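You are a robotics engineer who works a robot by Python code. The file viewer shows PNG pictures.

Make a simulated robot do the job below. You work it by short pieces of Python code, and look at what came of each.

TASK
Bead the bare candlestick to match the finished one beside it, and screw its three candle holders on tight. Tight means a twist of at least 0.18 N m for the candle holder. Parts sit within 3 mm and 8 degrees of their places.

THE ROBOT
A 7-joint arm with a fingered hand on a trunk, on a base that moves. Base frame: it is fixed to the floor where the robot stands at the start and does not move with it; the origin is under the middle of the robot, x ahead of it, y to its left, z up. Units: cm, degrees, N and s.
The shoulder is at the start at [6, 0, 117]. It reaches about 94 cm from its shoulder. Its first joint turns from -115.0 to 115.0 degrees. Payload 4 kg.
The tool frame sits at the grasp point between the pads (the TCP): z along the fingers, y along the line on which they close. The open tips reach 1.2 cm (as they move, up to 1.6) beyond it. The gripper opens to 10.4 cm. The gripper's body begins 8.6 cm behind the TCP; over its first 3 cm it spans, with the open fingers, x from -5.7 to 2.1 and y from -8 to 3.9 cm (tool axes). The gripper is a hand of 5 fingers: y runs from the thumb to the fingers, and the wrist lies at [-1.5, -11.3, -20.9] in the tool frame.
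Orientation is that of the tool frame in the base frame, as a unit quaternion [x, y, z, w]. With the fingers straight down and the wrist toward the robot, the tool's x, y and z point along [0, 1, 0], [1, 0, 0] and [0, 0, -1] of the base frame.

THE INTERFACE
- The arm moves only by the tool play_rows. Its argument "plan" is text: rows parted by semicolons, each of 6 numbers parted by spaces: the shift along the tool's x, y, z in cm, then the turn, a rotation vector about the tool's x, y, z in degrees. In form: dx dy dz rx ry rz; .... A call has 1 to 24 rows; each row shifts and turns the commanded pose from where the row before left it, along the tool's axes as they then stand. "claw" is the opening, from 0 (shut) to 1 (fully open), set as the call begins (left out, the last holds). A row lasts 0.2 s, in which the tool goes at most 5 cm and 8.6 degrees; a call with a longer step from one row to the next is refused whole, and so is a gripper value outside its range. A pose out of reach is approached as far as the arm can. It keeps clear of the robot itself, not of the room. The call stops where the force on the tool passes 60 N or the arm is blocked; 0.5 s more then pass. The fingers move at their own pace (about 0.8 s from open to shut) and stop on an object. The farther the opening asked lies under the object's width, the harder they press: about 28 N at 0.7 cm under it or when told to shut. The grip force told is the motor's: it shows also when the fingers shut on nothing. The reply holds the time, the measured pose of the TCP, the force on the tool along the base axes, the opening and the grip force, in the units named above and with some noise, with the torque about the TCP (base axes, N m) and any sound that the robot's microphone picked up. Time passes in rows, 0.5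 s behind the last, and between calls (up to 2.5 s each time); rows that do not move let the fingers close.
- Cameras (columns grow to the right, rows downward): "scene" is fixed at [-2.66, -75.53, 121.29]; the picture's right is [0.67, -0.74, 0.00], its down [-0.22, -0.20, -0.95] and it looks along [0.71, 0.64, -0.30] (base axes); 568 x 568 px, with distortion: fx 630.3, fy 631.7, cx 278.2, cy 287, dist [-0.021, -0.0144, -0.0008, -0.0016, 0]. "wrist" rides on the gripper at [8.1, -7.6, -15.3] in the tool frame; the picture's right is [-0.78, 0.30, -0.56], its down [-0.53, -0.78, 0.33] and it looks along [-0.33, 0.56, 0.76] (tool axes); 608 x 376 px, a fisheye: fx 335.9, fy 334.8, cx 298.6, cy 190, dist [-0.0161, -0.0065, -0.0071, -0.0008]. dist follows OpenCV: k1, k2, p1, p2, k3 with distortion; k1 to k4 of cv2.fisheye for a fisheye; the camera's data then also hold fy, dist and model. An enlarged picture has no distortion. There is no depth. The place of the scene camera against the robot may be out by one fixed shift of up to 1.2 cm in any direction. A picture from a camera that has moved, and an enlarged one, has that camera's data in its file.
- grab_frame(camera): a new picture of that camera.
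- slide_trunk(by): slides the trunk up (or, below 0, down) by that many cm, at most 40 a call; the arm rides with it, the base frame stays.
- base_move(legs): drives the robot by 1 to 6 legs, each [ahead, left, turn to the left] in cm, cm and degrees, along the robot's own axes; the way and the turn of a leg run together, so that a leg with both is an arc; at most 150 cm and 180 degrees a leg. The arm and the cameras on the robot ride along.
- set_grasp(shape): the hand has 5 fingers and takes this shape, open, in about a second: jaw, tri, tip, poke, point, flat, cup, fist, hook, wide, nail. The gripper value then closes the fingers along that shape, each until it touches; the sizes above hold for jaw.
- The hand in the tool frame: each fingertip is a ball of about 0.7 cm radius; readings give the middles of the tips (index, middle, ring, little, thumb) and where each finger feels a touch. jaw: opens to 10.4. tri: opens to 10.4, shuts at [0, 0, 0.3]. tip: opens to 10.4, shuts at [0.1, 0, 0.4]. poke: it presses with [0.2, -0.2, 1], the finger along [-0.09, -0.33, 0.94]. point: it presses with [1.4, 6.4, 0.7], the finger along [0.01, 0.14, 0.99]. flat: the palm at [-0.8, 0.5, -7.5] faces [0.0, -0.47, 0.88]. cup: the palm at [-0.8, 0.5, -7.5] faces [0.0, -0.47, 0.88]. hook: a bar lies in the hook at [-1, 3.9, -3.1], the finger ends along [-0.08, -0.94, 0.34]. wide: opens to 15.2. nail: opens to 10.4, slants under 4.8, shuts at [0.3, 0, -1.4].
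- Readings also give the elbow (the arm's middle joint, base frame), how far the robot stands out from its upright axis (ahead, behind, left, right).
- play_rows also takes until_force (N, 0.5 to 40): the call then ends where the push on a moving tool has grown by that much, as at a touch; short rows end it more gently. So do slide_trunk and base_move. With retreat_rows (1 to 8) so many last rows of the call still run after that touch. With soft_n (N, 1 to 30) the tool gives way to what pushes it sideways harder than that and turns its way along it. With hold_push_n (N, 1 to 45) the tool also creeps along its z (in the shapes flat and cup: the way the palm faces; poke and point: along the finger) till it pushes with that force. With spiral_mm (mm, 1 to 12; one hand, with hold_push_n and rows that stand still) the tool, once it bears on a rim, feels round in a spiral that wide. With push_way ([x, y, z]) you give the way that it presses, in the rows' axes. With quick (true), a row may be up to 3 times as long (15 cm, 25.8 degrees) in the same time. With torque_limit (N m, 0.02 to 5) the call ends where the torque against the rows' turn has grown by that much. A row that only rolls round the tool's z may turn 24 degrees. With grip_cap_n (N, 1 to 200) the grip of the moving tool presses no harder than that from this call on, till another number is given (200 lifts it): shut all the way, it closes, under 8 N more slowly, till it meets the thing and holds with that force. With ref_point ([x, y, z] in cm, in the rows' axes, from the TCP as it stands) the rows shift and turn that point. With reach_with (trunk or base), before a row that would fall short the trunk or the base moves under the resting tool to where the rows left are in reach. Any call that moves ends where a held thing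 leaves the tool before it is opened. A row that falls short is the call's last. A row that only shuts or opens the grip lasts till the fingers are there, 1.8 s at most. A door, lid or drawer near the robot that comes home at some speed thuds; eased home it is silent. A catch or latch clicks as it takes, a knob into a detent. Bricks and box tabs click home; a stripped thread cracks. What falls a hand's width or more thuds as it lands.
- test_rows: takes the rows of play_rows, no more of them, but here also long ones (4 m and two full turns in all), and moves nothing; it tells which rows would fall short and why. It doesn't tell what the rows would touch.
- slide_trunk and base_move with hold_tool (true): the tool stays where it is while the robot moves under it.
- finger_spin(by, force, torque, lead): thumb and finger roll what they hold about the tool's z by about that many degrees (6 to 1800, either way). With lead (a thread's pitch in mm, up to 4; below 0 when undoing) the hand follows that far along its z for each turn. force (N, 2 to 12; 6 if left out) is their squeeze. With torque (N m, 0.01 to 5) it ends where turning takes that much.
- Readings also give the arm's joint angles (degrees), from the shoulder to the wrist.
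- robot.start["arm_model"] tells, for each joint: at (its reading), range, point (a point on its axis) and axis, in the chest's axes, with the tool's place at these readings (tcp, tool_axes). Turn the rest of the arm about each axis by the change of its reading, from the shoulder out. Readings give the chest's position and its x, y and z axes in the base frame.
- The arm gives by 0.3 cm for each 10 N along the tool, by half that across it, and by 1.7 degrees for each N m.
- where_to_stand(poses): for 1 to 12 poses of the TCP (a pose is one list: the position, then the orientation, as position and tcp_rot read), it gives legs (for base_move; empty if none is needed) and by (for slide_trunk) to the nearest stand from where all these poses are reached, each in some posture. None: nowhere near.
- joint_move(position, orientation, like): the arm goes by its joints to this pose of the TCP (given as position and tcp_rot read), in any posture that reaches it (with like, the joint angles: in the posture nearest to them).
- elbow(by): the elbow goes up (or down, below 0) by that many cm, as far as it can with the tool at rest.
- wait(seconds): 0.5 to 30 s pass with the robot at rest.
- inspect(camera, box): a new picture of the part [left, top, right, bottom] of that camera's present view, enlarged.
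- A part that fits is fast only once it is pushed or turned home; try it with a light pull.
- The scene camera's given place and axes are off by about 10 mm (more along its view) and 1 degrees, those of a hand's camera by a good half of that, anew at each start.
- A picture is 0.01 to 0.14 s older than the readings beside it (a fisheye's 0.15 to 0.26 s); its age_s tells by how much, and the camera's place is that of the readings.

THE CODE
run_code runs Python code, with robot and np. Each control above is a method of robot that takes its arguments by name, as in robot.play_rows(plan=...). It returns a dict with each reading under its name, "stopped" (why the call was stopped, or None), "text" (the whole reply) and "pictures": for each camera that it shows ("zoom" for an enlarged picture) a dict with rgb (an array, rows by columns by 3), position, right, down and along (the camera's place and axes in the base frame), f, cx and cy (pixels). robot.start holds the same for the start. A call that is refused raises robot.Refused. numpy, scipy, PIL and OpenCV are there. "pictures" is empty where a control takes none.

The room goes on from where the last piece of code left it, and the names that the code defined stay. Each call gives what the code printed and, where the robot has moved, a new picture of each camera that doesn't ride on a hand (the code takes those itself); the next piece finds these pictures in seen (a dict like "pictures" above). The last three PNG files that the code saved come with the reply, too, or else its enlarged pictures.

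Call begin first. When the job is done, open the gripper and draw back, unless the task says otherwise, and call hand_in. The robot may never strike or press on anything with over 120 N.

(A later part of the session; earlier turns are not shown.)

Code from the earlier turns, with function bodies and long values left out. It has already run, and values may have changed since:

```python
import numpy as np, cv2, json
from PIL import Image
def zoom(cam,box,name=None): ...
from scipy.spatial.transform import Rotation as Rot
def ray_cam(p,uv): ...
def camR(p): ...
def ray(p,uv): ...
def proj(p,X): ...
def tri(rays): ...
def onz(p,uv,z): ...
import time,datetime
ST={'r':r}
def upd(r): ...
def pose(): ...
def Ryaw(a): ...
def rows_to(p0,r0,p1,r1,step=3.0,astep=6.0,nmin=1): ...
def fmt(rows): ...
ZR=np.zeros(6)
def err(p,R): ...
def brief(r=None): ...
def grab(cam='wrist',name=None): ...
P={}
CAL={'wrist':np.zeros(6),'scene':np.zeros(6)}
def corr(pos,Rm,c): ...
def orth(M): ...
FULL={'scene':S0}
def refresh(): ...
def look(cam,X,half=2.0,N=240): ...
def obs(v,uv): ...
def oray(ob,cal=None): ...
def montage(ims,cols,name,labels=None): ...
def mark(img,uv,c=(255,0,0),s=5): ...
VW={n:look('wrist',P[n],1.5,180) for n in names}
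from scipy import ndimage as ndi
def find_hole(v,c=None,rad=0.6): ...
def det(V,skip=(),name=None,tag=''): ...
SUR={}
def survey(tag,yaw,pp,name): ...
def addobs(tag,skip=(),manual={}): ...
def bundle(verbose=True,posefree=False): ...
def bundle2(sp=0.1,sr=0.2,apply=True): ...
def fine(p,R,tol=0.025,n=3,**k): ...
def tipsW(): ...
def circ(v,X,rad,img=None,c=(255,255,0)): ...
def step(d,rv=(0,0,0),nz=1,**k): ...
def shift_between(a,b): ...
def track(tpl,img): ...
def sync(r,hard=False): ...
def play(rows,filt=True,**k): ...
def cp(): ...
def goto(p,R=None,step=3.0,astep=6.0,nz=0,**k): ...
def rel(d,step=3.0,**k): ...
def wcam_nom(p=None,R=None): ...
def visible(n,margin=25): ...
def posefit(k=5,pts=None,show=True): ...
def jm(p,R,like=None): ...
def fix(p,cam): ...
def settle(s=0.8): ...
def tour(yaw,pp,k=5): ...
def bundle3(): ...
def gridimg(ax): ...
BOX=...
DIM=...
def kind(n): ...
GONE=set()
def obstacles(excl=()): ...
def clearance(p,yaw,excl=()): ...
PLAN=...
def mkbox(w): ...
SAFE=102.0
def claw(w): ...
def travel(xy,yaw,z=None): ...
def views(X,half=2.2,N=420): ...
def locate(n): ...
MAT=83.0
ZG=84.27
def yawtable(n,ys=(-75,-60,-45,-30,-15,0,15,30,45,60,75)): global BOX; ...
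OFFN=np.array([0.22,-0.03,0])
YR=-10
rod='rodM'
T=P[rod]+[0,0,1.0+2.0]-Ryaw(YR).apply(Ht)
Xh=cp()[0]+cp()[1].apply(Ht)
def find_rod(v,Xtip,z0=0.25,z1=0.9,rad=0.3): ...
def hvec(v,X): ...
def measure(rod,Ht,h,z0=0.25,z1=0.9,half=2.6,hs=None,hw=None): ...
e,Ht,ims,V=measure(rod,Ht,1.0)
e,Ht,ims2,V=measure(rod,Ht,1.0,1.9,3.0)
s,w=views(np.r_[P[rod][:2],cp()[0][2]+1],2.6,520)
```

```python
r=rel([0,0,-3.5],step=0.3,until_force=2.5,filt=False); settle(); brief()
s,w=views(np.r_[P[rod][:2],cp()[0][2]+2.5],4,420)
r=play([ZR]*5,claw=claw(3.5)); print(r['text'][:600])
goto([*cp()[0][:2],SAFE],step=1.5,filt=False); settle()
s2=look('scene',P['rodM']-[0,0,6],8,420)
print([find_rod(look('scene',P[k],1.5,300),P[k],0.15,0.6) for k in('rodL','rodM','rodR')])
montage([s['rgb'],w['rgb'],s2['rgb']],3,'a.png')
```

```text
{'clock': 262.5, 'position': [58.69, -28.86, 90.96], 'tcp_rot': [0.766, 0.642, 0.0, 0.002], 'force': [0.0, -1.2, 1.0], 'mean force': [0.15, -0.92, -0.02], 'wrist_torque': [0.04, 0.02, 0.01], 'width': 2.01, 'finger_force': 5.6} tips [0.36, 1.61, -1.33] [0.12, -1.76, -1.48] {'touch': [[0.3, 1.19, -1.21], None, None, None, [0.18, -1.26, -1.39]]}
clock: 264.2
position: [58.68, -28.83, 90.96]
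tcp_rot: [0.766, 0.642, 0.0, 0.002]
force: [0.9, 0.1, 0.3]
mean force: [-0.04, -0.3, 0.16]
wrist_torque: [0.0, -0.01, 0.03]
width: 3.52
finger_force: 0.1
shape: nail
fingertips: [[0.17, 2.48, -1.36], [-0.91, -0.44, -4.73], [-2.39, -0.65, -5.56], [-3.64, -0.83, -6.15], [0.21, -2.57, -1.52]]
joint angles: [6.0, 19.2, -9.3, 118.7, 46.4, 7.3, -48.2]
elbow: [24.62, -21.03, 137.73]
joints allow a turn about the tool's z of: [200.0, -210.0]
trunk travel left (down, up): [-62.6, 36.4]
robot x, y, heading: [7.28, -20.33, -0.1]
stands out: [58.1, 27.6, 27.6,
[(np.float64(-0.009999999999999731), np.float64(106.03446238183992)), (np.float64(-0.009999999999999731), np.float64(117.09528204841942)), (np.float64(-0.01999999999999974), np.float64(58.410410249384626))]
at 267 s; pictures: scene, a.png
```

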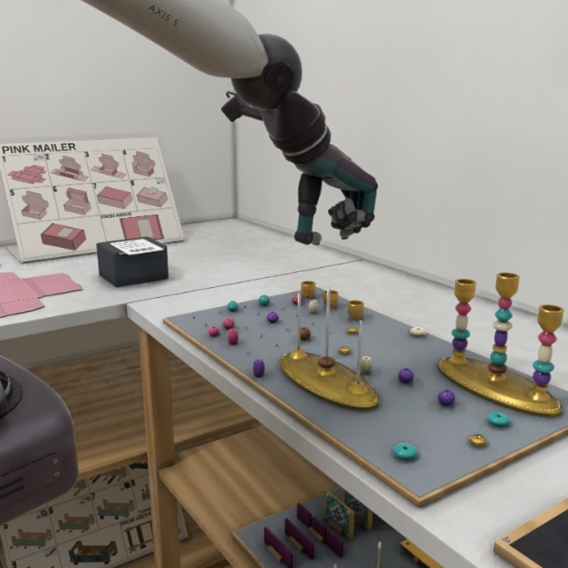

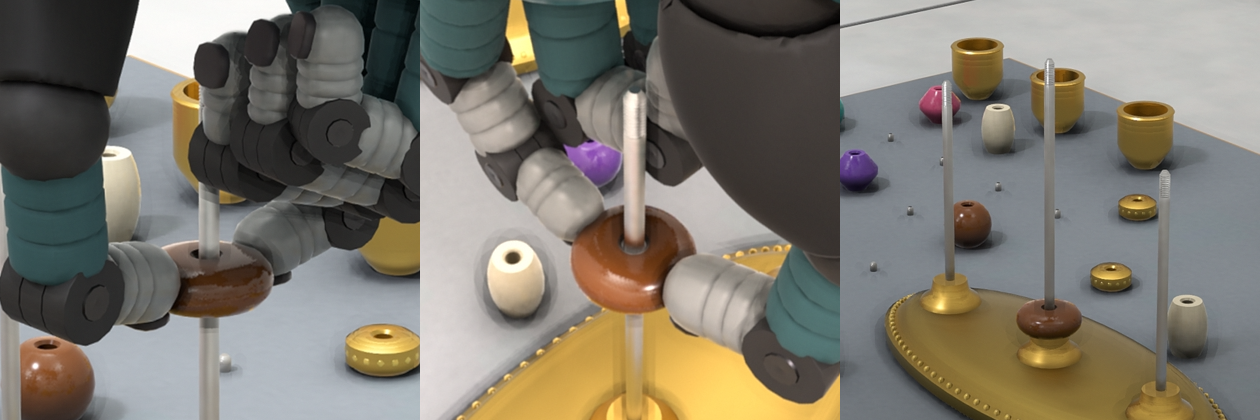

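```python
r=upd(robot.slide_trunk(by=-8,hold_tool=True)); sync(r,True); print(r['joint angles'],r['elbow'])
def fit_circles(v,X0,circs,rad=0.35,st=0.02):
    g=cv2.GaussianBlur(v['rgb'].astype(np.float32),(0,0),1.0); gx=cv2.Sobel(g,cv2.CV_32F,1,0);gy=cv2.Sobel(g,cv2.CV_32F,0,1)
    th=np.linspace(0,2*np.pi,48,endpoint=False); U=[];Nn=[]
    for r_,dz_ in circs:
        u=proj(v,X0+np.c_[r_*np.cos(th),r_*np.sin(th),dz_+0*th]); t=np.roll(u,-1,0)-np.roll(u,1,0); t/=np.linalg.norm(t,axis=1,keepdims=True)
        U.append(u);Nn.append(np.c_[t[:,1],-t[:,0]])
    U=np.concatenate(U);Nn=np.concatenate(Nn); ppc=v['f']/np.linalg.norm(X0-v['position'])
    ds=np.arange(-rad,rad+1e-6,st)*ppc; DX,DY=np.meshgrid(ds,ds)
    xs=(U[:,0][None,:]+DX.ravel()[:,None]).astype(np.float32);ys=(U[:,1][None,:]+DY.ravel()[:,None]).astype(np.float32)
    a=cv2.remap(gx,xs,ys,cv2.INTER_LINEAR);b=cv2.remap(gy,xs,ys,cv2.INTER_LINEAR)
    s=np.sqrt(np.minimum(np.linalg.norm(a*Nn[None,:,0,None]+b*Nn[None,:,1,None],axis=2),150)).mean(1)
    k=s.argmax(); d=np.array([DX.ravel()[k],DY.ravel()[k]])
    return proj(v,X0)[0]+d,s[k],U+d
HOLEC=[(0.305,0.07),(0.225,0.0)]
def dots(img,U,c=(255,255,255)):
    img=np.ascontiguousarray(img.copy())
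    for u in U:
        x,y=int(round(u[0])),int(round(u[1]))
        if 0<=x<img.shape[1] and 0<=y<img.shape[0]: img[y,x]=c
    return img
def locate(n,rad=0.4):
    v=look('wrist',P[n],2,320); uv,sc,U=fit_circles(v,P[n],HOLEC,rad); X=onz(v,uv,P[n][2]); return X,dots(v['rgb'],U),sc
def mkboxN(w):
    h=w/2
    return [(-0.6,1.1,-h-3.6,-h,-0.45),(-0.5,1.0,h,h+3.0,-0.5)]+mkbox(w)[4:]+[(-1,1.3,-h-3.8,-h-1.5,-1.5)]
def yawtable(n,shape='nail',ys=(-75,-60,-45,-30,-15,0,15,30,45,60,75),z=None):
    global BOX
    w=DIM[kind(n)][0]+1.0; BOX=mkboxN(w) if shape=='nail' else mkbox(w)
    z=z or (82.4 if shape=='nail' else ZG)
    print(n,shape,' '.join('%d:%.1f %s|'%(y,*clearance(np.r_[P[n][:2]-(Ryaw(y).apply(OFFN)[:2] if shape=='nail' else 0),z],y,[n])) for y in ys))
for k in sum(PLAN.values(),[])[1:]:
    if kind(k) in('sp','disc','small'): yawtable(k)
    if kind(k) not in('sp','disc'): yawtable(k,'tip')
ims=[]
settle()
for k in['spA','spB','purp_ballA','cream_barB']:
    X,im,sc=locate(k);print(k,X-P[k],sc);ims.append(im)
montage(ims,4,'a.png')
```

```text
[-25.6, 2.3, -41.1, 102.6, 7.0, 38.7, -8.9] [14.82, -19.29, 131.46]
teal_ball tip -75:1.7 pink_bicA| -60:1.2 pink_bicA| -45:1.2 teal_bic| -30:0.8 teal_bic| -15:0.9 teal_bic| 0:0.9 teal_bic| 15:1.7 teal_bic| 30:2.1 hold1| 45:2.5 hold1| 60:2.4 pink_bicA| 75:2.5 pink_bicA|
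spA nail -75:2.7 spB| -60:2.9 spB| -45:2.3 brown_ball| -30:2.4 brown_ball| -15:2.3 hold3| 0:1.2 hold3| 15:0.8 hold3| 30:1.0 hold3| 45:0.8 hold3| 60:0.2 hold3| 75:-0.4 hold3|
purp_bar tip -75:0.7 base| -60:0.3 base| -45:0.3 base| -30:0.3 base| -15:0.3 base| 0:0.4 base| 15:0.1 rodLb| 30:-1.0 rodLb| 45:-0.8 rodLb| 60:-0.1 rodLb| 75:0.1 rodMb|
cream_disc nail -75:4.3 spA| -60:4.2 spA| -45:4.2 spA| -30:4.4 spA| -15:5.0 spA| 0:4.0 finL| 15:1.5 finL| 30:0.8 finL| 45:0.8 finL| 60:0.8 finL| 75:1.3 finL|
teal_bic tip -75:3.0 teal_ball| -60:2.1 teal_ball| -45:1.6 teal_ball| -30:1.5 teal_ball| -15:1.5 teal_ball| 0:1.5 teal_ball| 15:1.6 teal_ball| 30:2.0 teal_ball| 45:2.2 teal_ball| 60:2.5 teal_ball| 75:2.6 teal_ball|
pink_ball nail -75:-0.8 pink_bar| -60:-0.5 pink_bar| -45:-0.3 pink_bar| -30:-0.3 pink_bar| -15:-0.4 pink_bicB| 0:-1.1 pink_bicB| 15:-1.1 pink_bicB| 30:-0.4 pink_bicB| 45:-0.4 pink_bicB| 60:-0.2 pink_bicB| 75:-0.8 pink_bar|
pink_ball tip -75:0.2 pink_bar| -60:0.9 pink_bar| -45:1.2 pink_bar| -30:0.6 pink_bicB| -15:-0.2 pink_bicB| 0:-0.3 pink_bicB| 15:-0.3 pink_bicB| 30:-0.3 pink_bicB| 45:0.5 pink_bicB| 60:0.4 pink_bar| 75:-0.5 pink_bar|
spB nail -75:0.2 rodLb| -60:-1.0 rodLb| -45:-0.5 rodLb| -30:-0.3 rodLb| -15:-0.6 rodMb| 0:-0.6 rodMb| 15:-0.6 rodMb| 30:-0.6 rodMb| 45:0.6 rodM| 60:0.6 rodM| 75:0.6 rodM|
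purp_ballA tip -75:0.1 rodMb| -60:0.1 rodRb| -45:-0.2 rodRb| -30:0.6 rodRb| -15:1.0 rodRb| 0:0.9 rodRb| 15:1.1 rodRb| 30:0.8 finL| 45:1.7 finL| 60:1.8 cream_barB| 75:1.1 cream_barB|
teal_discA nail -75:3.1 rodR| -60:3.2 rodR| -45:3.4 spC| -30:3.4 spC| -15:3.3 spC| 0:2.7 spC| 15:2.2 spC| 30:2.5 spC| 45:3.1 spC| 60:3.3 spC| 75:3.2 spC|
cream_barA tip -75:1.1 pink_bicA| -60:0.8 hold2| -45:0.4 hold2| -30:-0.2 hold2| -15:-0.5 hold2| 0:-0.5 hold2| 15:-0.4 hold2| 30:0.4 hold2| 45:0.4 hold2| 60:0.8 hold2| 75:1.0 hold2|
pink_bicA tip -75:0.5 hold2| -60:0.6 hold2| -45:0.4 hold2| -30:0.4 hold1| -15:-0.0 hold1| 0:-0.8 hold1| 15:-0.7 hold1| 30:-0.6 hold1| 45:0.2 hold1| 60:0.3 cream_barA| 75:0.4 cream_barA|
spC nail -75:3.2 teal_discB| -60:2.7 teal_discB| -45:1.8 teal_discB| -30:0.7 teal_discB| -15:0.4 teal_discB| 0:0.4 teal_discB| 15:0.3 teal_discB| 30:0.4 teal_discB| 45:0.8 teal_discB| 60:1.0 teal_discB| 75:1.2 teal_discB|
purp_ballB tip -75:1.7 rodRb| -60:2.1 rodRb| -45:1.8 fbase| -30:1.5 fbase| -15:1.6 fbase| 0:1.6 fbase| 15:1.8 fbase| 30:1.0 finM| 45:1.5 finM| 60:1.8 teal_discB| 75:1.3 teal_discB|
teal_discB nail -75:0.5 purp_ballB| -60:1.2 purp_ballB| -45:0.9 fbase| -30:0.3 fbase| -15:-0.0 fbase| 0:-0.2 spC| 15:-0.1 spC| 30:-0.5 finR| 45:-0.4 finR| 60:0.4 finR| 75:0.7 finR|
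cream_barB tip -75:-1.3 rodMb| -60:-1.3 rodMb| -45:-1.3 rodMb| -30:-1.3 rodMb| -15:-1.3 rodMb| 0:-0.9 rodMb| 15:-0.6 base| 30:-0.2 base| 45:0.3 rodRb| 60:0.9 base| 75:0.9 purp_ballA|
pink_bicB tip -75:1.8 pink_bar| -60:1.8 pink_ball| -45:1.3 pink_ball| -30:0.6 pink_ball| -15:0.1 pink_ball| 0:-0.2 pink_ball| 15:-0.2 pink_ball| 30:-0.1 pink_ball| 45:0.5 pink_ball| 60:1.2 pink_ball| 75:1.5 pink_bar|
spA [ 0.043 -0.064  0.   ] 10.392180002763338
spB [ 0.049 -0.061  0.   ] 10.81763306123326
purp_ballA [ 0.043 -0.058  0.   ] 10.807761735233974
cream_barB [ 0.048 -0.048  0.   ] 10.89503563298293
at 270 s; pictures: scene, a.png
```

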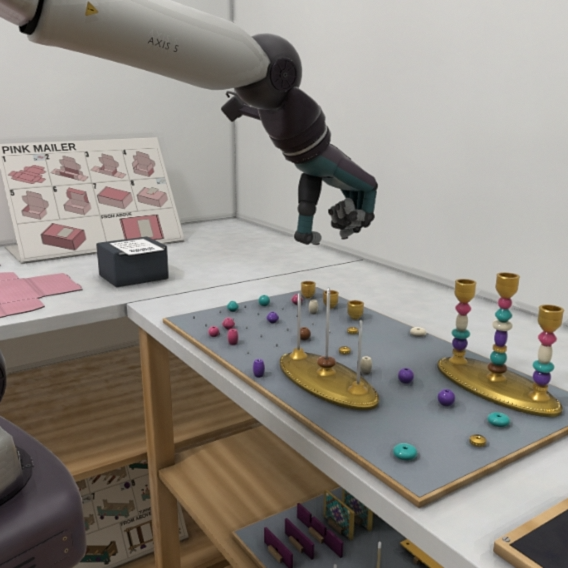

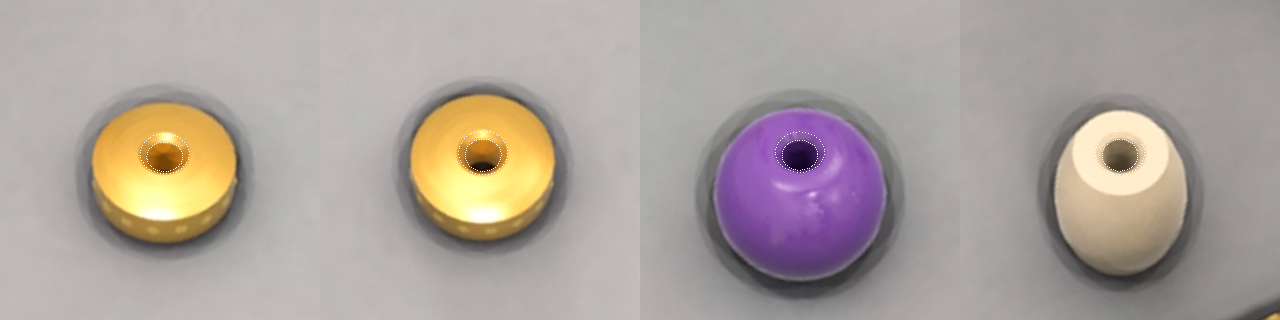

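```python
HELD={}
def approach(n,yaw,shape,zg=None,extra=1.0):
    d,h=DIM[kind(n)]
    if cp()[0][2]<SAFE-0.05: goto([*cp()[0][:2],SAFE],step=1.5,filt=False)
    if ST['r']['shape']!=shape: upd(robot.set_grasp(shape=shape))
    play([ZR]*2,claw=claw(d+extra))
    R=Ryaw(yaw); off=OFFN if shape=='nail' else np.array([0,-0.02,0]); low=-0.65 if shape=='nail' else 1.22
    zg=zg or MAT+low+0.2
    T=P[n]-R.apply(off); travel(T,yaw); jm([*T[:2],SAFE],R)
    zh=MAT+h+low+0.9
    goto([*T[:2],zh+3],step=2.5,filt=False); r=goto([*T[:2],zh],step=0.8,until_force=4,filt=False)
    if r['stopped']: raise RuntimeError('contact on approach')
    settle(); X,im,sc=locate(n); print(n,'hover offset',X-P[n],'score %.1f'%sc,ST['r']['joint angles'])
    if sc<7.5 or np.linalg.norm(X-P[n])>0.35:
        Image.fromarray(im).save('a.png'); Image.fromarray(FULL['wrist']['rgb']).save('b.png'); raise RuntimeError('bead not where expected')
    T=X-R.apply(off)
    r=goto([*T[:2],zg],step=0.35,until_force=4,filt=False)
    if r['stopped']: raise RuntimeError('contact on descent')
    settle(); X2,im2,sc=locate(n); e=(X2-R.apply(off)-cp()[0])[:2]; print('  low offset',e,'score %.1f'%sc)
    if 0.06<np.linalg.norm(e)<0.35 and sc>7.5:
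        rel(np.r_[0.8*e,0],filt=False); settle(); X2,im2,sc=locate(n); print('  low offset',(X2-R.apply(off)-cp()[0])[:2])
    HELD.update(n=n,shape=shape,X=X2,im=im2,yaw=yaw)
def grip(cap=5,push=3):
    n=HELD['n'];X=HELD['X'];d,h=DIM[kind(n)]
    if HELD['shape']=='nail' and push:
        play([ZR]*5,hold_push_n=push); r=play([ZR]*8,claw=0.0,grip_cap_n=cap,hold_push_n=push)
    else: r=play([ZR]*7,claw=0.0,grip_cap_n=cap)
    settle(); brief()
    p,R=cp(); Ht=R.inv().apply(X-p)
    if HELD['shape']=='nail' and push: Ht[2]=-0.6-h+0.07
    s2,w2=views(X-[0,0,h/2])
    rel([0,0,1.6],step=0.8 if HELD['shape']=='nail' else 0.4,filt=False); settle(); brief()
    s3,w3=views(X+[0,0,1.45-h/2])
    HELD['Ht']=Ht; GONE.add(n)
    montage([cv2.resize(HELD['im'],(420,420)),w2['rgb'],w3['rgb'],s2['rgb'],s3['rgb']],3,'a.png')
    return ST['r']['width']>d-0.7
approach('spA',-15,'nail'); print(grip())
```

```text
spA hover offset [0.053 0.028 0.   ] score 10.6 [-18.8, 41.5, -28.1, 84.3, 20.3, 22.4, 1.4]
  low offset [-0.047  0.004] score 10.6
{'clock': 286.1, 'position': [76.03, -21.1, 82.35], 'tcp_rot': [0.793, 0.61, 0.002, 0.001], 'force': [0.5, -0.7, 2.9], 'mean force': [0.94, -0.34, 3.7], 'wrist_torque': [0.02, -0.03, 0.02], 'width': 1.3, 'finger_force': 4.9} tips [0.29, 1.29, -1.41] [0.32, -1.52, -1.48] {'touch': [[0.38, 0.98, -1.15], None, None, None, [0.17, -1.04, -1.43]]}
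{'clock': 288.0, 'position': [75.94, -21.06, 83.81], 'tcp_rot': [0.793, 0.61, 0.001, 0.0], 'force': [-0.5, -0.7, 0.3], 'mean force': [-0.02, -0.32, -0.33], 'wrist_torque': [0.01, -0.03, 0.01], 'width': 1.21, 'finger_force': 4.9} tips [0.28, 1.23, -1.36] [0.32, -1.52, -1.48] {'touch': [[0.09, 0.76, -1.03], None, None, None, [0.13, -0.95, -0.92]]}
True
at 288 s; pictures: scene, a.png
```

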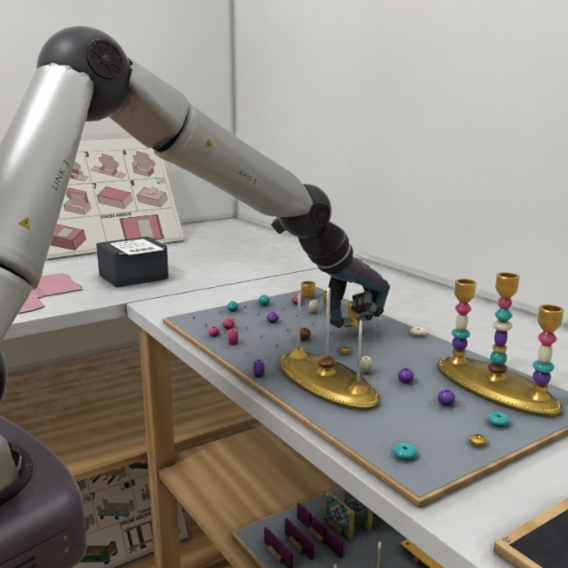

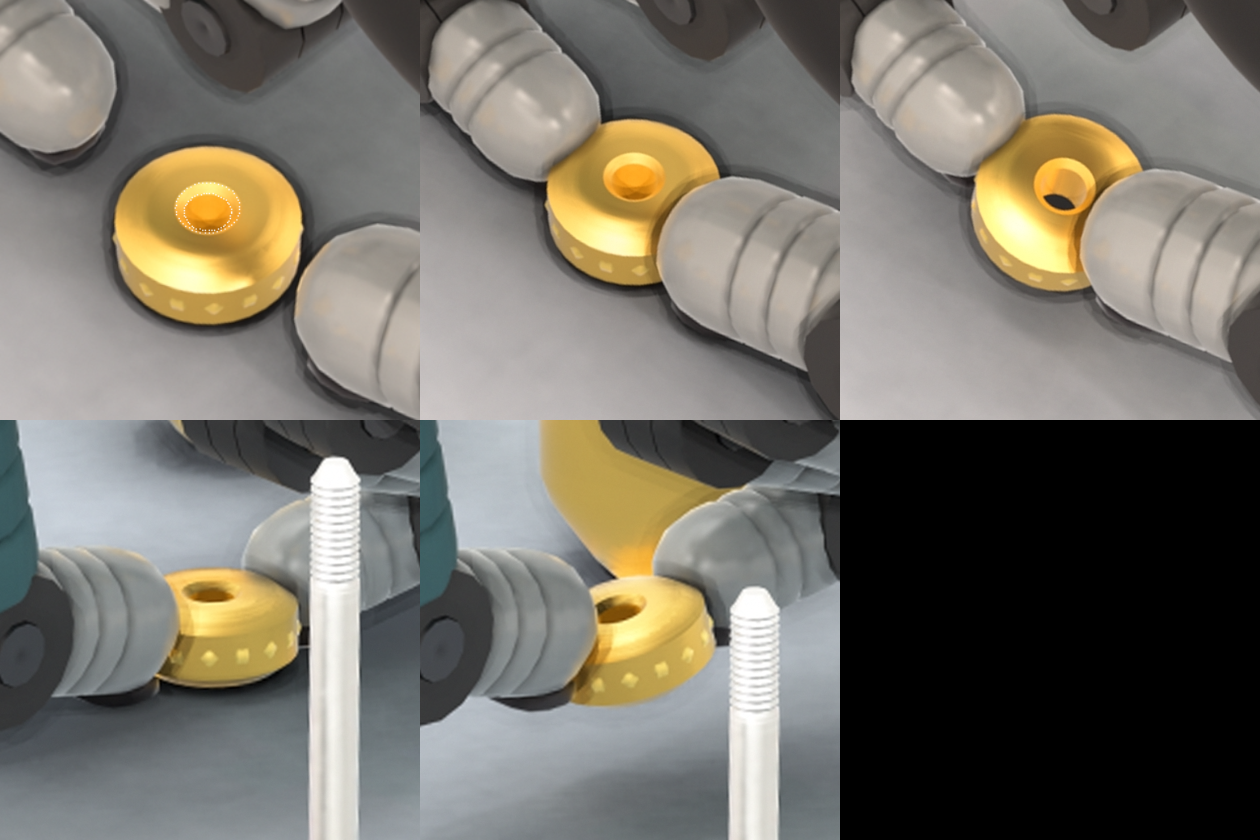

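```python
def mirror(pr): return pr+[(r_,-z) for r_,z in pr if z>1e-6]
tt=np.radians(np.arange(0,91,15))
PROF={'sp':mirror([(0.86,0.0),(0.86,0.21),(0.33,0.39)]),
 'disc':mirror([(0.72+0.53*np.cos(t),0.46*np.sin(t)) for t in tt[:-1]]+[(0.62,0.47),(0.33,0.5)]),
 'ball':mirror([(1.04*np.cos(t),1.04*np.sin(t)) for t in np.radians([0,11,22,33,44,55,66])]),
 'small':mirror([(0.85*np.cos(t),0.85*np.sin(t)) for t in np.radians([0,10,20,30,40,51,62])]),
 'bic':mirror([(1.05,0.0),(1.04,0.1),(0.5,0.9)]),
 'bar':mirror([(0.8-0.22*(z/1.15)**2,z) for z in(0,0.25,0.5,0.75,0.95,1.15)])}
RINGS={'sp':[(0.86,0.21)],'disc':[],'ball':[],'small':[],'bic':[(0.5,0.9)],'bar':[(0.58,1.15)]}
HH={k:max(z for r_,z in PROF[k]) for k in PROF}
def fproj(v,X):
    c=(X-v['position'])@np.c_[v['right'],v['down'],v['along']]; return c[:,:2]/c[:,2:]*v['f']+[v['cx'],v['cy']]
def axframe(ax):
    ax=ax/np.linalg.norm(ax); e1=np.cross([0,1.,0],ax);e1/=np.linalg.norm(e1); return e1,np.cross(ax,e1),ax
TH=np.linspace(0,2*np.pi,48,endpoint=False);CS=np.c_[np.cos(TH),np.sin(TH)]
def contour(v,k,C,ax):
    e1,e2,ax=axframe(ax); B=CS@np.array([e1,e2]); h=HH[k]
    al=np.concatenate([C+r_*B+z*ax for r_,z in PROF[k]]); hull=cv2.convexHull(fproj(v,al).astype(np.float32))[:,0].astype(float)
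    hull=np.r_[hull,hull[:1]]; s=np.r_[0,np.cumsum(np.linalg.norm(np.diff(hull,axis=0),axis=1))]
    cen=fproj(v,C[None])[0]; an=np.arctan2(*(hull[:-1]-cen).T[::-1]); rr=np.linalg.norm(hull[:-1]-cen,axis=1); o=np.argsort(an)
    t=np.linspace(0,s[-1],400,endpoint=False); H=np.c_[np.interp(t,s,hull[:,0]),np.interp(t,s,hull[:,1])]
    an=np.arctan2(H[:,1]-cen[1],H[:,0]-cen[0]); rr=np.linalg.norm(H-cen,axis=1); a=np.linspace(-np.pi,np.pi,90,endpoint=False)
    loops=[cen+np.interp(a,an,rr,period=2*np.pi)[:,None]*np.c_[np.cos(a),np.sin(a)]]
    rings=[(0.305,h)]+([(0.225,h-0.07)] if v['cam']=='wrist' else [])+RINGS.get(k,[]) if k!='hold' else RINGS[k]
    loops+=[fproj(v,C+r_*B+z*ax) for r_,z in rings]
    U=[];Nn=[]
    for u in loops:
        t=np.roll(u,-1,0)-np.roll(u,1,0); t/=np.linalg.norm(t,axis=1,keepdims=True)+1e-9;U.append(u);Nn.append(np.c_[t[:,1],-t[:,0]])
    return np.concatenate(U),np.concatenate(Nn)
def grads(v,s):
    g=cv2.GaussianBlur(v['rgb'].astype(np.float32),(0,0),s); g=cv2.cvtColor(g,cv2.COLOR_RGB2YCrCb)*np.array([1,2,2],np.float32)
    return cv2.Sobel(g,cv2.CV_32F,1,0)*s,cv2.Sobel(g,cv2.CV_32F,0,1)*s
def escore(G,U,Nn):
    x=U[None,:,0].astype(np.float32);y=U[None,:,1].astype(np.float32)
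    a=cv2.remap(G[0],x,y,cv2.INTER_LINEAR)[0];b=cv2.remap(G[1],x,y,cv2.INTER_LINEAR)[0]
    m=np.linalg.norm(a*Nn[:,:1]+b*Nn[:,1:],axis=1); return np.log1p(m/25).mean()
from scipy.optimize import minimize
def fitbead(V,k,C0,ax0=(0,0,1.),starts=None,scales=(5,2.5,1.3)):
    # parameters: centre, per-view vertical slack, tilt
    ax0=np.array(ax0,float); e1,e2,ax0=axframe(ax0); best=None
    GG={s:[grads(v,s) for v in V] for s in scales}
    def un(x): return C0+x[:3],ax0+x[3]*e1+x[4]*e2
    def f(x,s):
        C,ax=un(x); return -sum(escore(G,*contour(v,k,C+(x[5]*v['down'] if i==0 else 0),ax)) for i,(v,G) in enumerate(zip(V,GG[s])))+(x[5]/0.5)**2
    for st in starts or [np.zeros(6)]:
        x=np.array(st,float)
        for s in scales:
            x=minimize(f,x,args=(s,),method='Nelder-Mead',options=dict(initial_simplex=x+np.r_[np.zeros((1,6)),np.eye(6)*0.02*s],xatol=0.002,fatol=1e-4,maxfev=500)).x
        sc=f(x,scales[-1])
        if best is None or sc<best[0]: best=(sc,x)
    sc,x=best;C,ax=un(x);ax/=np.linalg.norm(ax)
    ims=[dots(v['rgb'],contour(v,k,C+(x[5]*v['down'] if i==0 else 0),ax)[0],(255,0,0) if k in() else (255,255,255)) for i,v in enumerate(V)]
    return C,ax,-sc,ims
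def refix(v):
    # re-express an old close-up with today's calibration
    pos,Rm=corr(*v['nom'],CAL[v['cam']]); D=Rm@v['Rc'].T; q=dict(v); q['position']=pos
    for a in('right','down','along'): q[a]=D@v[a]
    return q
ims=[]
for n in['spB','teal_discA','purp_ballB','pink_ball','pink_bicB','purp_bar']:
    k=kind(n); V=[look('scene',P[n]-[0,0,HH[k]],1.6,300),look('wrist',P[n]-[0,0,HH[k]],1.6,300) or refix(SUR['W2'][n])]
    if n in('teal_discA','purp_ballB','purp_bar','pink_ball','pink_bicB'): V[1]=refix(SUR['W2'][n])
    t=time.time();C,ax,sc,im=fitbead(V,k,P[n]+[0,0,0.07-HH[k]]); print(n,C-P[n],np.degrees(ax[:2]),round(sc,2),round(time.time()-t,1)); ims+=[cv2.resize(i,(300,300)) for i in im]
montage(ims,4,'a.png')
```

```text
spB [ 0.064 -0.005 -0.253] [-3.395 -5.882] 2.87 0.7
teal_discA [ 0.001 -0.033 -0.35 ] [-2.885 -1.857] 3.56 0.6
purp_ballB [ 0.008 -0.013 -0.756] [-4.547 -1.568] 2.93 0.8
pink_ball [ 0.055  0.025 -0.707] [-3.368 -3.694] 3.51 0.5
pink_bicB [ 0.026  0.027 -0.891] [ 0.476 -1.373] 3.32 0.6
purp_bar [ 0.018 -0.013 -1.119] [-0.44  -0.536] 3.17 0.6
at 288 s; pictures: a.png
```

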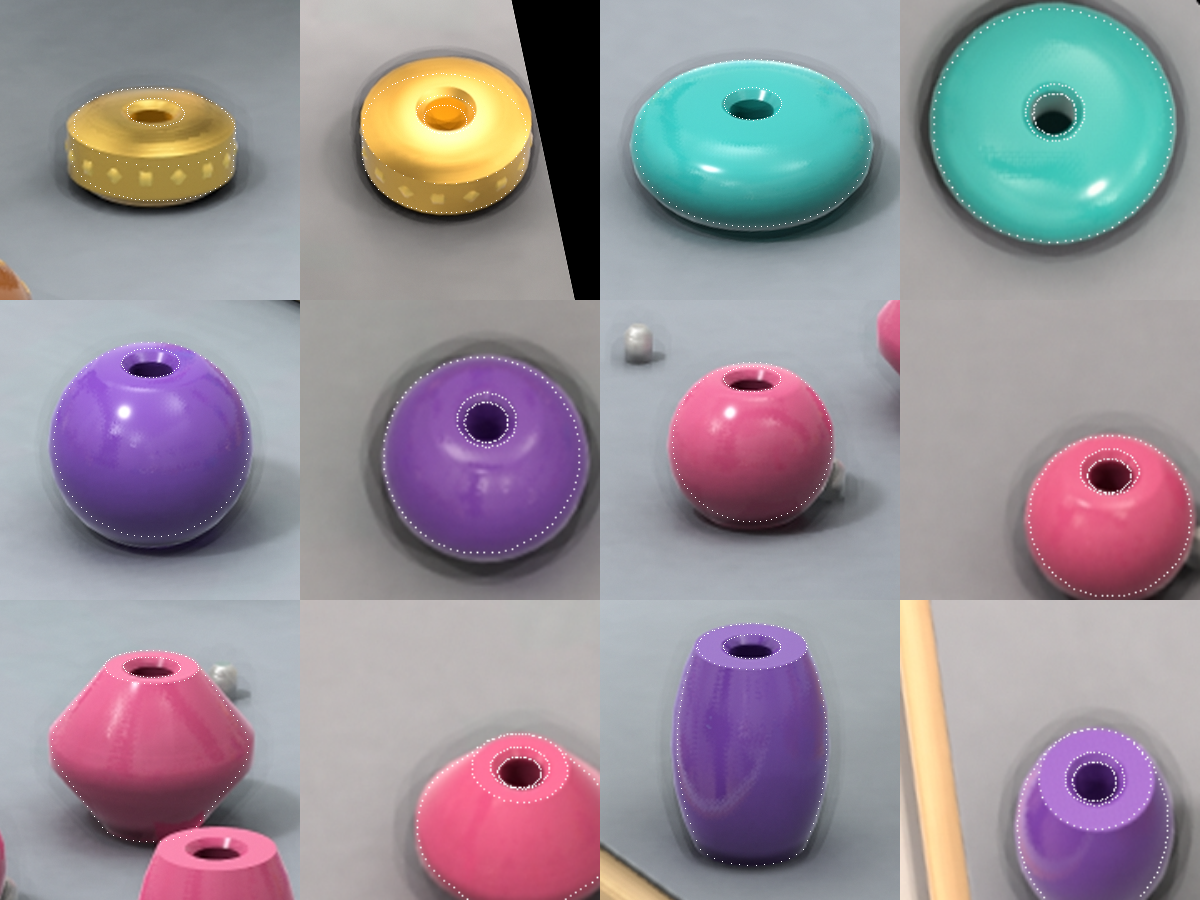

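```python
def mkprof(k,q):
    R_,h=q[0],q[1]
    if k=='sp': return mirror([(R_,0.0),(R_,q[2]),(0.33,h)]),[(R_,q[2])]
    if k=='disc': return mirror([(R_-q[2]+q[2]*np.cos(t),h*np.sin(t)) for t in tt]+[(0.31,h)]),[]
    if k in('ball','small'):
        am=np.arcsin(min(h/(R_*q[2]),0.97)); return mirror([(R_*np.cos(t),R_*q[2]*np.sin(t)) for t in np.linspace(0,am,7)]),[]
    if k=='bic': return mirror([(R_,0.0),(R_,q[3]),(q[2],h)]),[(q[2],h)]
    if k=='bar': return mirror([(R_-(R_-q[2])*s**2,h*s) for s in np.linspace(0,1,6)]),[(q[2],h)]
Q0={'sp':[0.9,0.37,0.22],'disc':[1.29,0.48,0.65],'ball':[1.07,0.93,1.0],'small':[0.87,0.74,1.0],'bic':[1.09,0.88,0.5,0.1],'bar':[0.82,1.12,0.58]}
ims=[]
for n in['spB','teal_discA','purp_ballB','pink_ball','pink_bicB','purp_bar']:
    k=kind(n); V=[look('scene',P[n]-[0,0,HH[k]],1.6,300)]+[refix(S[n]) for S in(VW,SUR['W2'],SUR['W3'],SUR['W4']) if S.get(n) and not(n=='teal_discA' and S is SUR['W3'])]
    V=[dict(v,rgb=cv2.resize(v['rgb'],None,fx=2,fy=2,interpolation=cv2.INTER_CUBIC),f=v['f']*2,cx=v['cx']*2+.5,cy=v['cy']*2+.5) if v['rgb'].shape[0]<200 else v for v in V]
    hs=[]
    for v in V:
        uv,sc,_=fit_circles(v,P[n],HOLEC if v['cam']=='wrist' else HOLEC[:1],0.25,0.01); o,d=ray(v,uv); hs.append(o+d*np.linalg.norm(P[n]-o))
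    nq=len(Q0[k])
    def setq(q): PROF[k],RINGS[k]=mkprof(k,q);HH[k]=q[1]
    x=np.array(Q0[k])
    for s in(2.5,1.3):
        G=[grads(v,s) for v in V]
        def f(q):
            setq(q); return -sum(escore(g,*contour(v,k,h_+[0,0,0.07-q[1]],np.array([0,0,1.]))) for v,g,h_ in zip(V,G,hs))
        x=minimize(f,x,method='Nelder-Mead',options=dict(initial_simplex=x+np.r_[np.zeros((1,nq)),np.eye(nq)*0.02])).x
    setq(x);Q0[k]=list(x);print(k,x)
    C,ax,sc,im=fitbead(V[:2],k,P[n]+[0,0,0.07-HH[k]]); print(n,C-P[n],np.degrees(ax[:2]),round(sc,2)); ims+=[cv2.resize(i,(300,300)) for i in im]
montage(ims,4,'a.png')
```

```text
sp [0.896 0.406 0.25 ]
spB [ 0.02  -0.002 -0.371] [-0.991 -0.455] 3.62
disc [1.291 0.504 0.492]
teal_discA [ 0.017 -0.01  -0.416] [-0.101 -0.027] 3.65
ball [1.094 0.964 1.004]
purp_ballB [ 0.017  0.    -0.914] [-0.917 -0.253] 3.09
small [0.895 0.755 1.007]
pink_ball [ 0.039  0.037 -0.764] [-0.792  0.242] 3.57
bic [1.096 0.897 0.498 0.151]
pink_bicB [ 0.035  0.032 -0.899] [-0.132  0.062] 3.41
bar [0.851 1.161 0.599]
purp_bar [-0.004 -0.007 -1.098] [ 0.016 -0.029] 3.4
at 288 s; pictures: a.png
```

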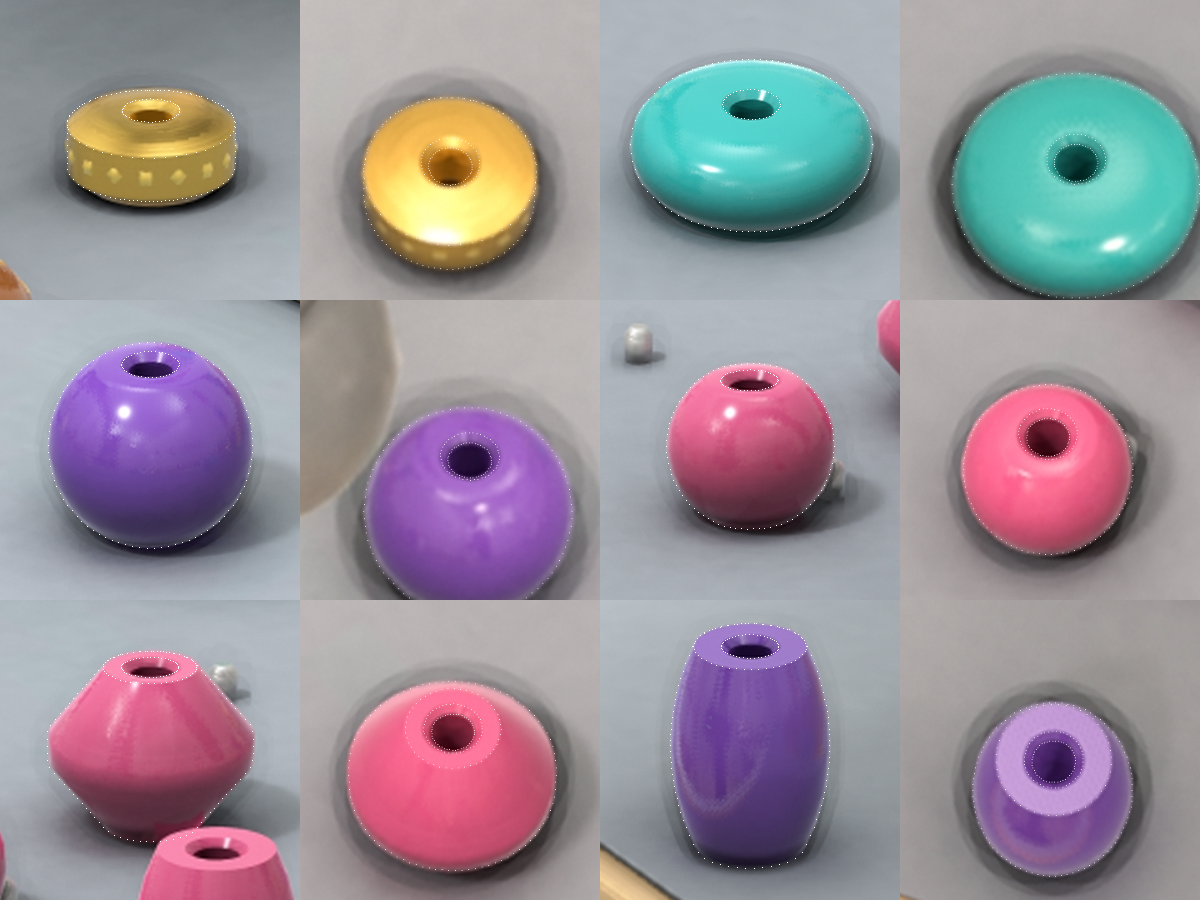

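```python
DIM.update(sp=(1.8,0.8),disc=(2.6,1.0),ball=(2.2,1.9),small=(1.8,1.5),bic=(2.2,1.8),bar=(1.7,2.3),hold=(2.9,2.9))
def inhand(multi=False,half=1.8):
    k=kind(HELD['n']); p,R=cp(); C0=p+R.apply(HELD['Ct']); ax0=R.apply(HELD['at'])
    V=views(C0,half,360); starts=None
    if multi:
        rng=np.random.default_rng(0); starts=[np.zeros(6)]+[np.r_[rng.normal(0,0.08,3),rng.normal(0,0.15,2),0] for i in range(7)]
    C,ax,sc,ims=fitbead(V,k,C0,ax0,starts)
    HELD['Ct']=R.inv().apply(C-p);HELD['at']=R.inv().apply(ax)
    print('  in hand centre',HELD['Ct'],'axis(tool) deg',np.degrees(HELD['at'][:2]),'world tilt',np.degrees(ax[:2]),'score %.2f'%sc)
    return C,ax,ims
HELD['Ct']=np.array([0.25,-0.05,-0.95]);HELD['at']=np.array([0,-0.3,-0.95])
C,ax,i1=inhand(True); settle(3); brief(); C,ax,i2=inhand()
montage(i1+i2,4,'a.png')
```

```text
in hand centre [ 0.207 -0.12  -0.888] axis(tool) deg [  3.947 -16.468] world tilt [-15.144   7.992] score 3.19
{'clock': 291.0, 'position': [75.94, -21.06, 83.8], 'tcp_rot': [0.793, 0.61, 0.001, 0.0], 'force': [0.5, 0.7, 1.0], 'mean force': [-0.1, 0.04, -0.22], 'wrist_torque': [0.05, 0.0, 0.02], 'width': 1.21, 'finger_force': 4.9} tips [0.28, 1.23, -1.36] [0.32, -1.52, -1.48] {'touch': [[0.15, 0.74, -1.08], None, None, None, [0.12, -0.98, -0.87]]}
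  in hand centre [ 0.203 -0.117 -0.882] axis(tool) deg [  4.089 -16.4  ] world tilt [-15.043   8.112] score 3.19
at 291 s; pictures: scene, a.png
```

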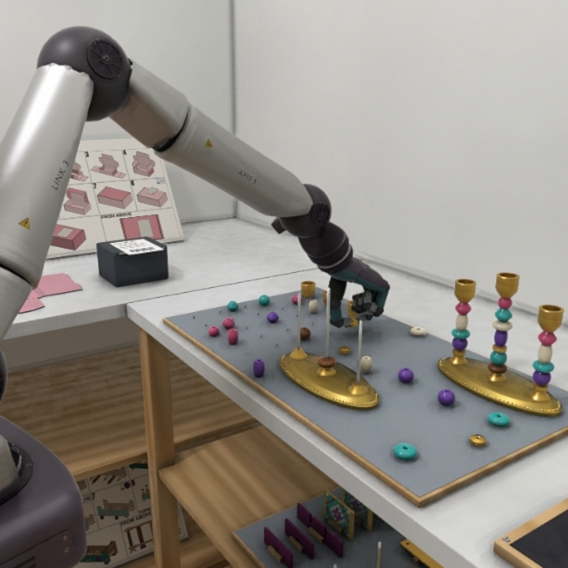

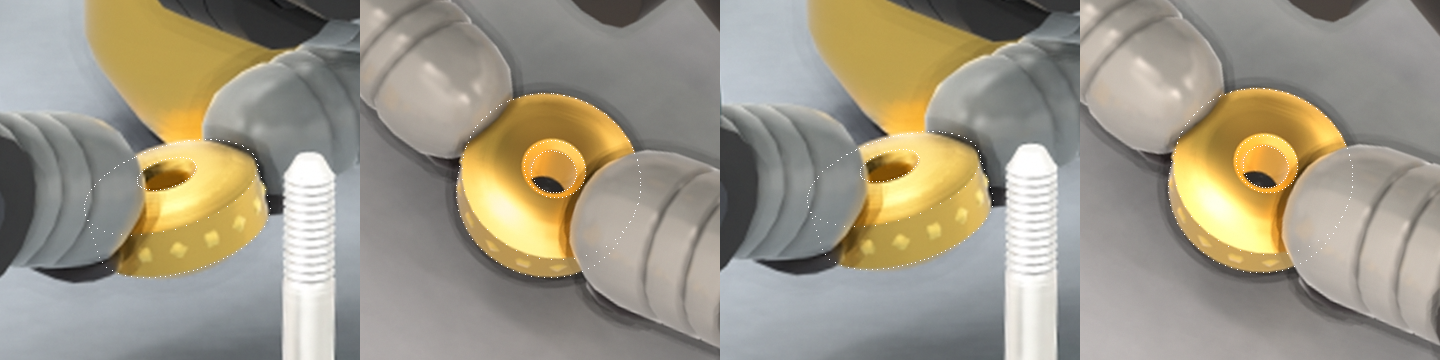

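```python
def levelR(yaw):
    R=Ryaw(yaw); a=R.apply(HELD['at']); c=np.cross(a,[0,0,1.]); s=np.linalg.norm(c)
    return Rot.from_rotvec(c/max(s,1e-9)*np.arctan2(s,a[2]))*R
def rodoffs(rod,gap,Rb):
    out=[]
    v=look('scene',P[rod]-[0,0,0.4],1.3,260); out.append((hvec(v,P[rod]),*find_rod(v,P[rod],0.15,0.6),v))
    z0=max(0.25,Rb*1.45+0.25-gap); z1=z0+(0.65 if z0<0.3 else 0.9)
    v=look('wrist',P[rod]-[0,0,(z0+z1)/2],1.3,260); out.append((hvec(v,P[rod]),*find_rod(v,P[rod],z0,z1),v,z0,z1))
    return out
RB={'sp':0.9,'disc':1.1,'ball':0.75,'small':0.65,'bic':0.6,'bar':0.65,'hold':0.6}
def aligned(rod,usewrist=True):
    k=kind(HELD['n']); C,ax,ims=inhand(half=2.0 if k!='hold' else 2.5); B=C-HH[k]*ax; gap=B[2]-P[rod][2]
    ro=rodoffs(rod,gap,RB[k]); A=np.array([x[0][:2] for x in ro]); dr=np.array([x[1] for x in ro])
    if not usewrist or ro[1][2]<25: dr[1]=HELD.get('drw',0)
    HELD['drw']=dr[1]
    e=np.linalg.solve(A,A@(B-P[rod])[:2]-dr)
    print('  gap %.2f rod offs'%gap,[(round(float(x[1]),3),int(x[2])) for x in ro],'xy err',e)
    for x in ro:
        v=x[3]; zz=x[4:] or (0.15,0.6)
        ims.append(cv2.resize(mark(v['rgb'],proj(v,[P[rod]+x[0]*(x[1]+s_)-[0,0,z] for z in zz for s_ in(-0.185,0.185)]),(255,0,0),3),(360,360)))
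    return e,gap,B,ims
def moveB(Bt,R,step=0.5,**k):
    kk=kind(HELD['n']); return goto(Bt-R.apply(HELD['Ct']-HH[kk]*HELD['at']),R,step=step,filt=False,**k)
def over(rod,yaw=-10):
    k=kind(HELD['n']); HELD.pop('drw',None)
    if cp()[0][2]<88: rel([0,0,3],step=1,filt=False)
    goto([*cp()[0][:2],SAFE],step=2,filt=False)
    R=levelR(yaw); T=P[rod]+[0,0,2.0]-R.apply(HELD['Ct']-HH[k]*HELD['at'])
    goto([*T[:2],SAFE],R,step=2.5,astep=5,filt=False); jm([*T[:2],SAFE],R)
    moveB(P[rod]+[0,0,2.0],R,1.0); settle(); print(ST['r']['joint angles'],ST['r']['width'])
    e,gap,B,ims=aligned(rod)
    tilt=np.degrees(np.arccos(cp()[1].apply(HELD['at'])[2]))
    if tilt>1.5: R=levelR(yaw)
    moveB(np.r_[B[:2]-e,P[rod][2]+0.4],R); settle()
    e,gap,B,ims2=aligned(rod)
    for i in range(2):
        if np.linalg.norm(e)<0.06: break
        rel(np.r_[-0.75*e,0],filt=False); settle(); e,gap,B,ims2=aligned(rod)
    HELD.update(e=e,gap=gap,rod=rod)
    montage(ims+ims2,4,'b.png')
    return np.linalg.norm(e)
over('rodL')
```

```text
[-19.3, 16.9, -32.0, 94.7, 16.1, 51.5, -6.3] 1.2
  in hand centre [ 0.278 -0.008 -0.825] axis(tool) deg [  3.9  -17.63] world tilt [-1.297  0.051] score 2.42
  gap 1.92 rod offs [(-0.01, 97), (-0.01, 114)] xy err [0.105 0.045]
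  in hand centre [ 0.248 -0.001 -0.79 ] axis(tool) deg [  6.936 -15.913] world tilt [0.944 2.732] score 2.21
  gap 0.36 rod offs [(-0.015, 110), (0.02, 71)] xy err [ 0.003 -0.029]
at 302 s; pictures: scene, b.png
```

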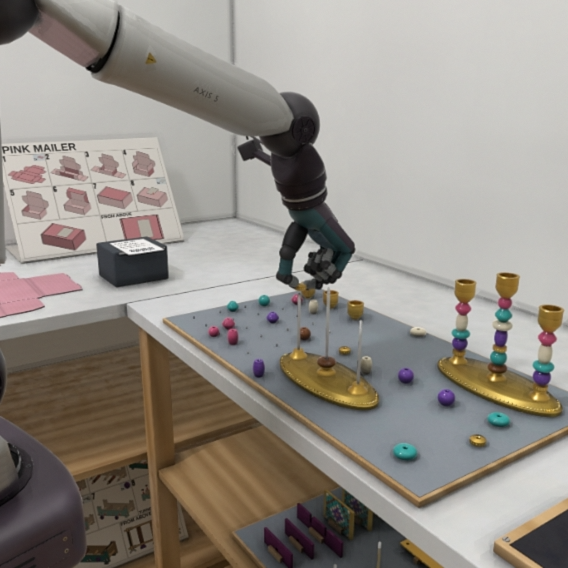

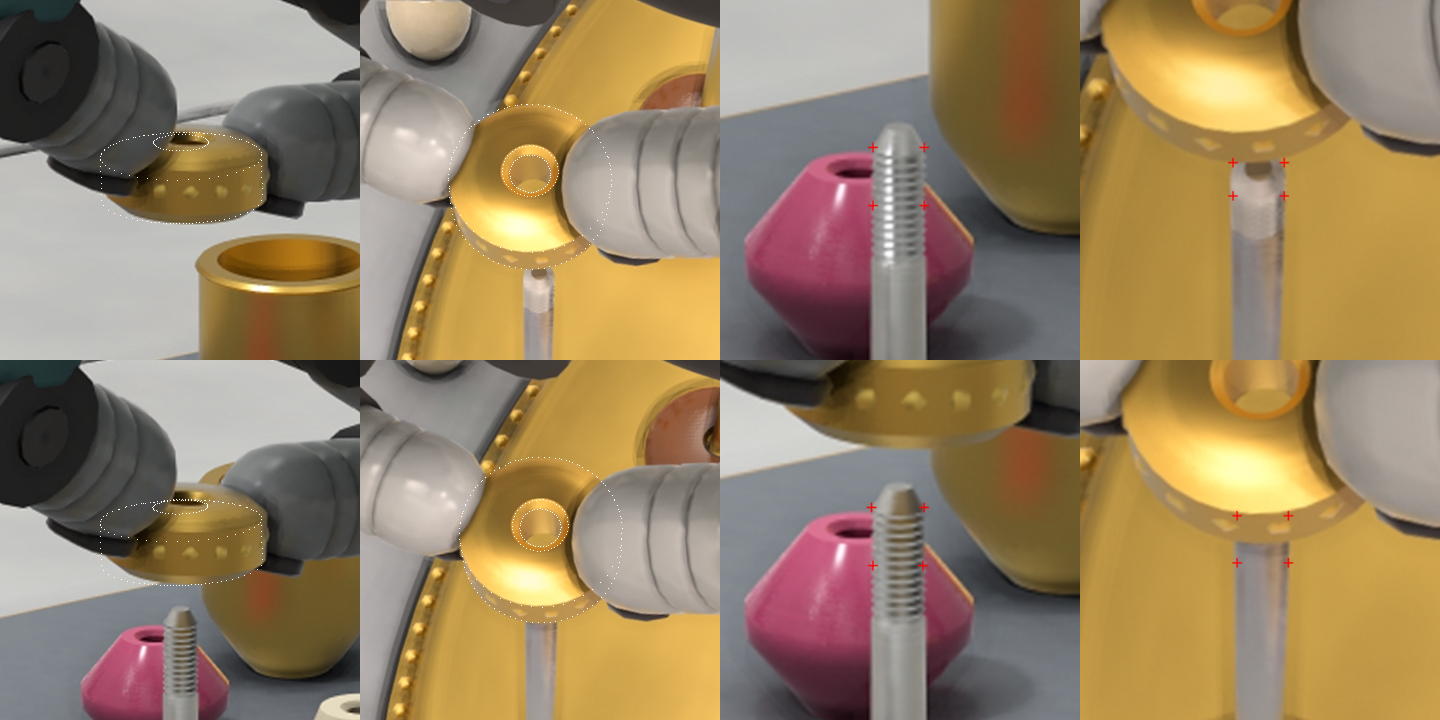

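```python
def thread(past=0.4,f=2.5):
    k=kind(HELD['n']); rod=HELD['rod']
    rel(np.r_[-0.5*HELD['e'],0],filt=False); z0=cp()[0][2]
    d=HELD['gap']+2*HH[k]+past
    r=rel([0,0,-d],step=0.15,until_force=f,filt=False); stopped=r['stopped']; settle(); brief()
    print('  went down %.2f of %.2f'%(z0-pose()[0][2],d))
    p,R=cp(); s,w=views(p+R.apply(HELD['Ct']),2.2,360); HELD['ims']=[s['rgb'],w['rgb']]
    montage(HELD['ims'],2,'c.png')
    return not stopped
def letgo(more=2.5):
    k=kind(HELD['n']); rod=HELD['rod']
    if more>0: r=rel([0,0,-more],step=0.3,until_force=2.5,filt=False); brief()
    play([ZR]*5,claw=claw(DIM[k][0]+0.9))
    goto([*cp()[0][:2],SAFE],step=1.5,filt=False); jm([*cp()[0][:2],SAFE],cp()[1]); goto([*cp()[0][:2],SAFE],Ryaw(-10),filt=False); settle()
    s2=look('scene',P['rodM']-[0,0,5],8,480)
    print('rods',[round(float(find_rod(look('scene',P[q],1.5,300),P[q],0.15,0.6)[0]),3) for q in('rodL','rodM','rodR')])
    montage(HELD.get('ims',[])+[s2['rgb']],3,'c.png')
thread()
```

```text
{'clock': 306.1, 'position': [60.07, -22.52, 92.24], 'tcp_rot': [0.758, 0.634, -0.067, -0.137], 'force': [-0.6, 2.7, 0.4], 'mean force': [-0.33, 1.45, 0.37], 'wrist_torque': [-0.03, -0.02, 0.0], 'width': 1.13, 'finger_force': 5.6} tips [0.22, 1.22, -1.24] [0.14, -1.54, -1.44] {'touch': [[0.27, 0.68, -1.05], None, None, None, [0.11, -0.9, -0.81]]}
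  went down 1.63 of 1.58
at 306 s; pictures: scene, c.png
```

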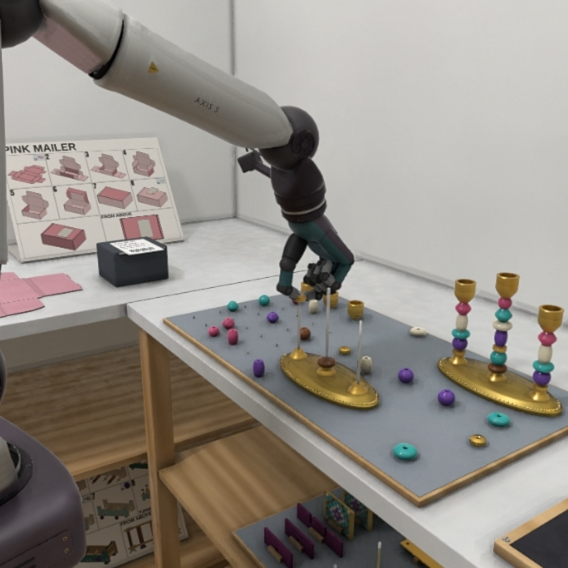

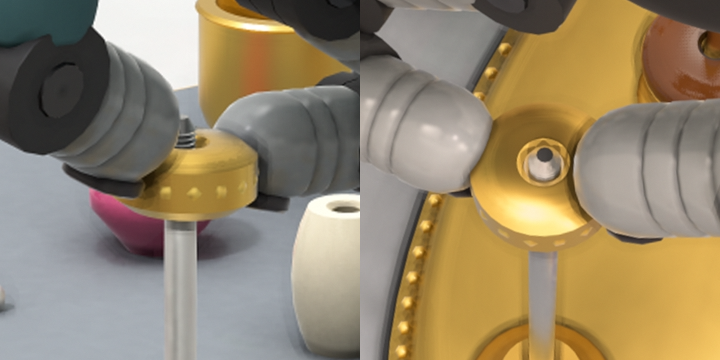

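```python
rel([0,0.04,0],filt=False)
letgo(2.0)
approach('spC',-45,'nail'); print(grip(cap=4))
HELD['Ct']=np.array([0.22,-0.08,-0.92]);HELD['at']=np.array([0,-0.2,-0.98])
C,ax,i1=inhand(True); montage(i1,2,'b.png')
```

```text
{'clock': 308.7, 'position': [60.08, -22.62, 90.45], 'tcp_rot': [0.758, 0.634, -0.067, -0.137], 'force': [0.2, -0.5, -0.2], 'wrist_torque': [0.01, 0.0, -0.01], 'width': 1.14, 'finger_force': 4.9} tips [0.22, 1.22, -1.24] [0.27, -1.41, -1.51] {'touch': [[0.32, 0.86, -1.1], None, None, None, [0.07, -0.87, -0.84]]}
rods [-0.01, -0.01, -0.015]
spC hover offset [-0.002 -0.049  0.   ] score 10.4 [14.1, 29.8, -26.9, 103.0, 25.7, 14.3, -11.4]
  low offset [0.022 0.048] score 10.7
{'clock': 329.6, 'position': [57.3, -51.66, 82.34], 'tcp_rot': [0.924, 0.382, 0.001, 0.0], 'force': [0.2, -0.5, 3.5], 'mean force': [-0.45, -0.08, 2.96], 'wrist_torque': [0.01, 0.01, -0.02], 'width': 1.16, 'finger_force': 4.4} tips [0.42, 1.06, -1.28] [0.31, -1.84, -1.48] {'touch': [[0.48, 0.78, -1.09], None, None, None, [0.29, -1.2, -1.36]]}
{'clock': 331.3, 'position': [57.43, -51.61, 83.84], 'tcp_rot': [0.924, 0.382, 0.001, 0.0], 'force': [-0.6, -0.3, -0.2], 'mean force': [0.08, 0.42, -0.1], 'wrist_torque': [-0.01, 0.01, -0.03], 'width': 1.1, 'finger_force': 4.0} tips [0.42, 1.06, -1.28] [0.31, -1.84, -1.48] {'touch': [[0.26, 0.34, -0.99], None, None, None, [0.15, -1.2, -0.79]]}
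False
  in hand centre [ 0.327 -0.371 -0.82 ] axis(tool) deg [  2.052 -11.567] world tilt [-6.819  9.596] score 3.43
at 331 s; pictures: scene, c.png, a.png, b.png
```

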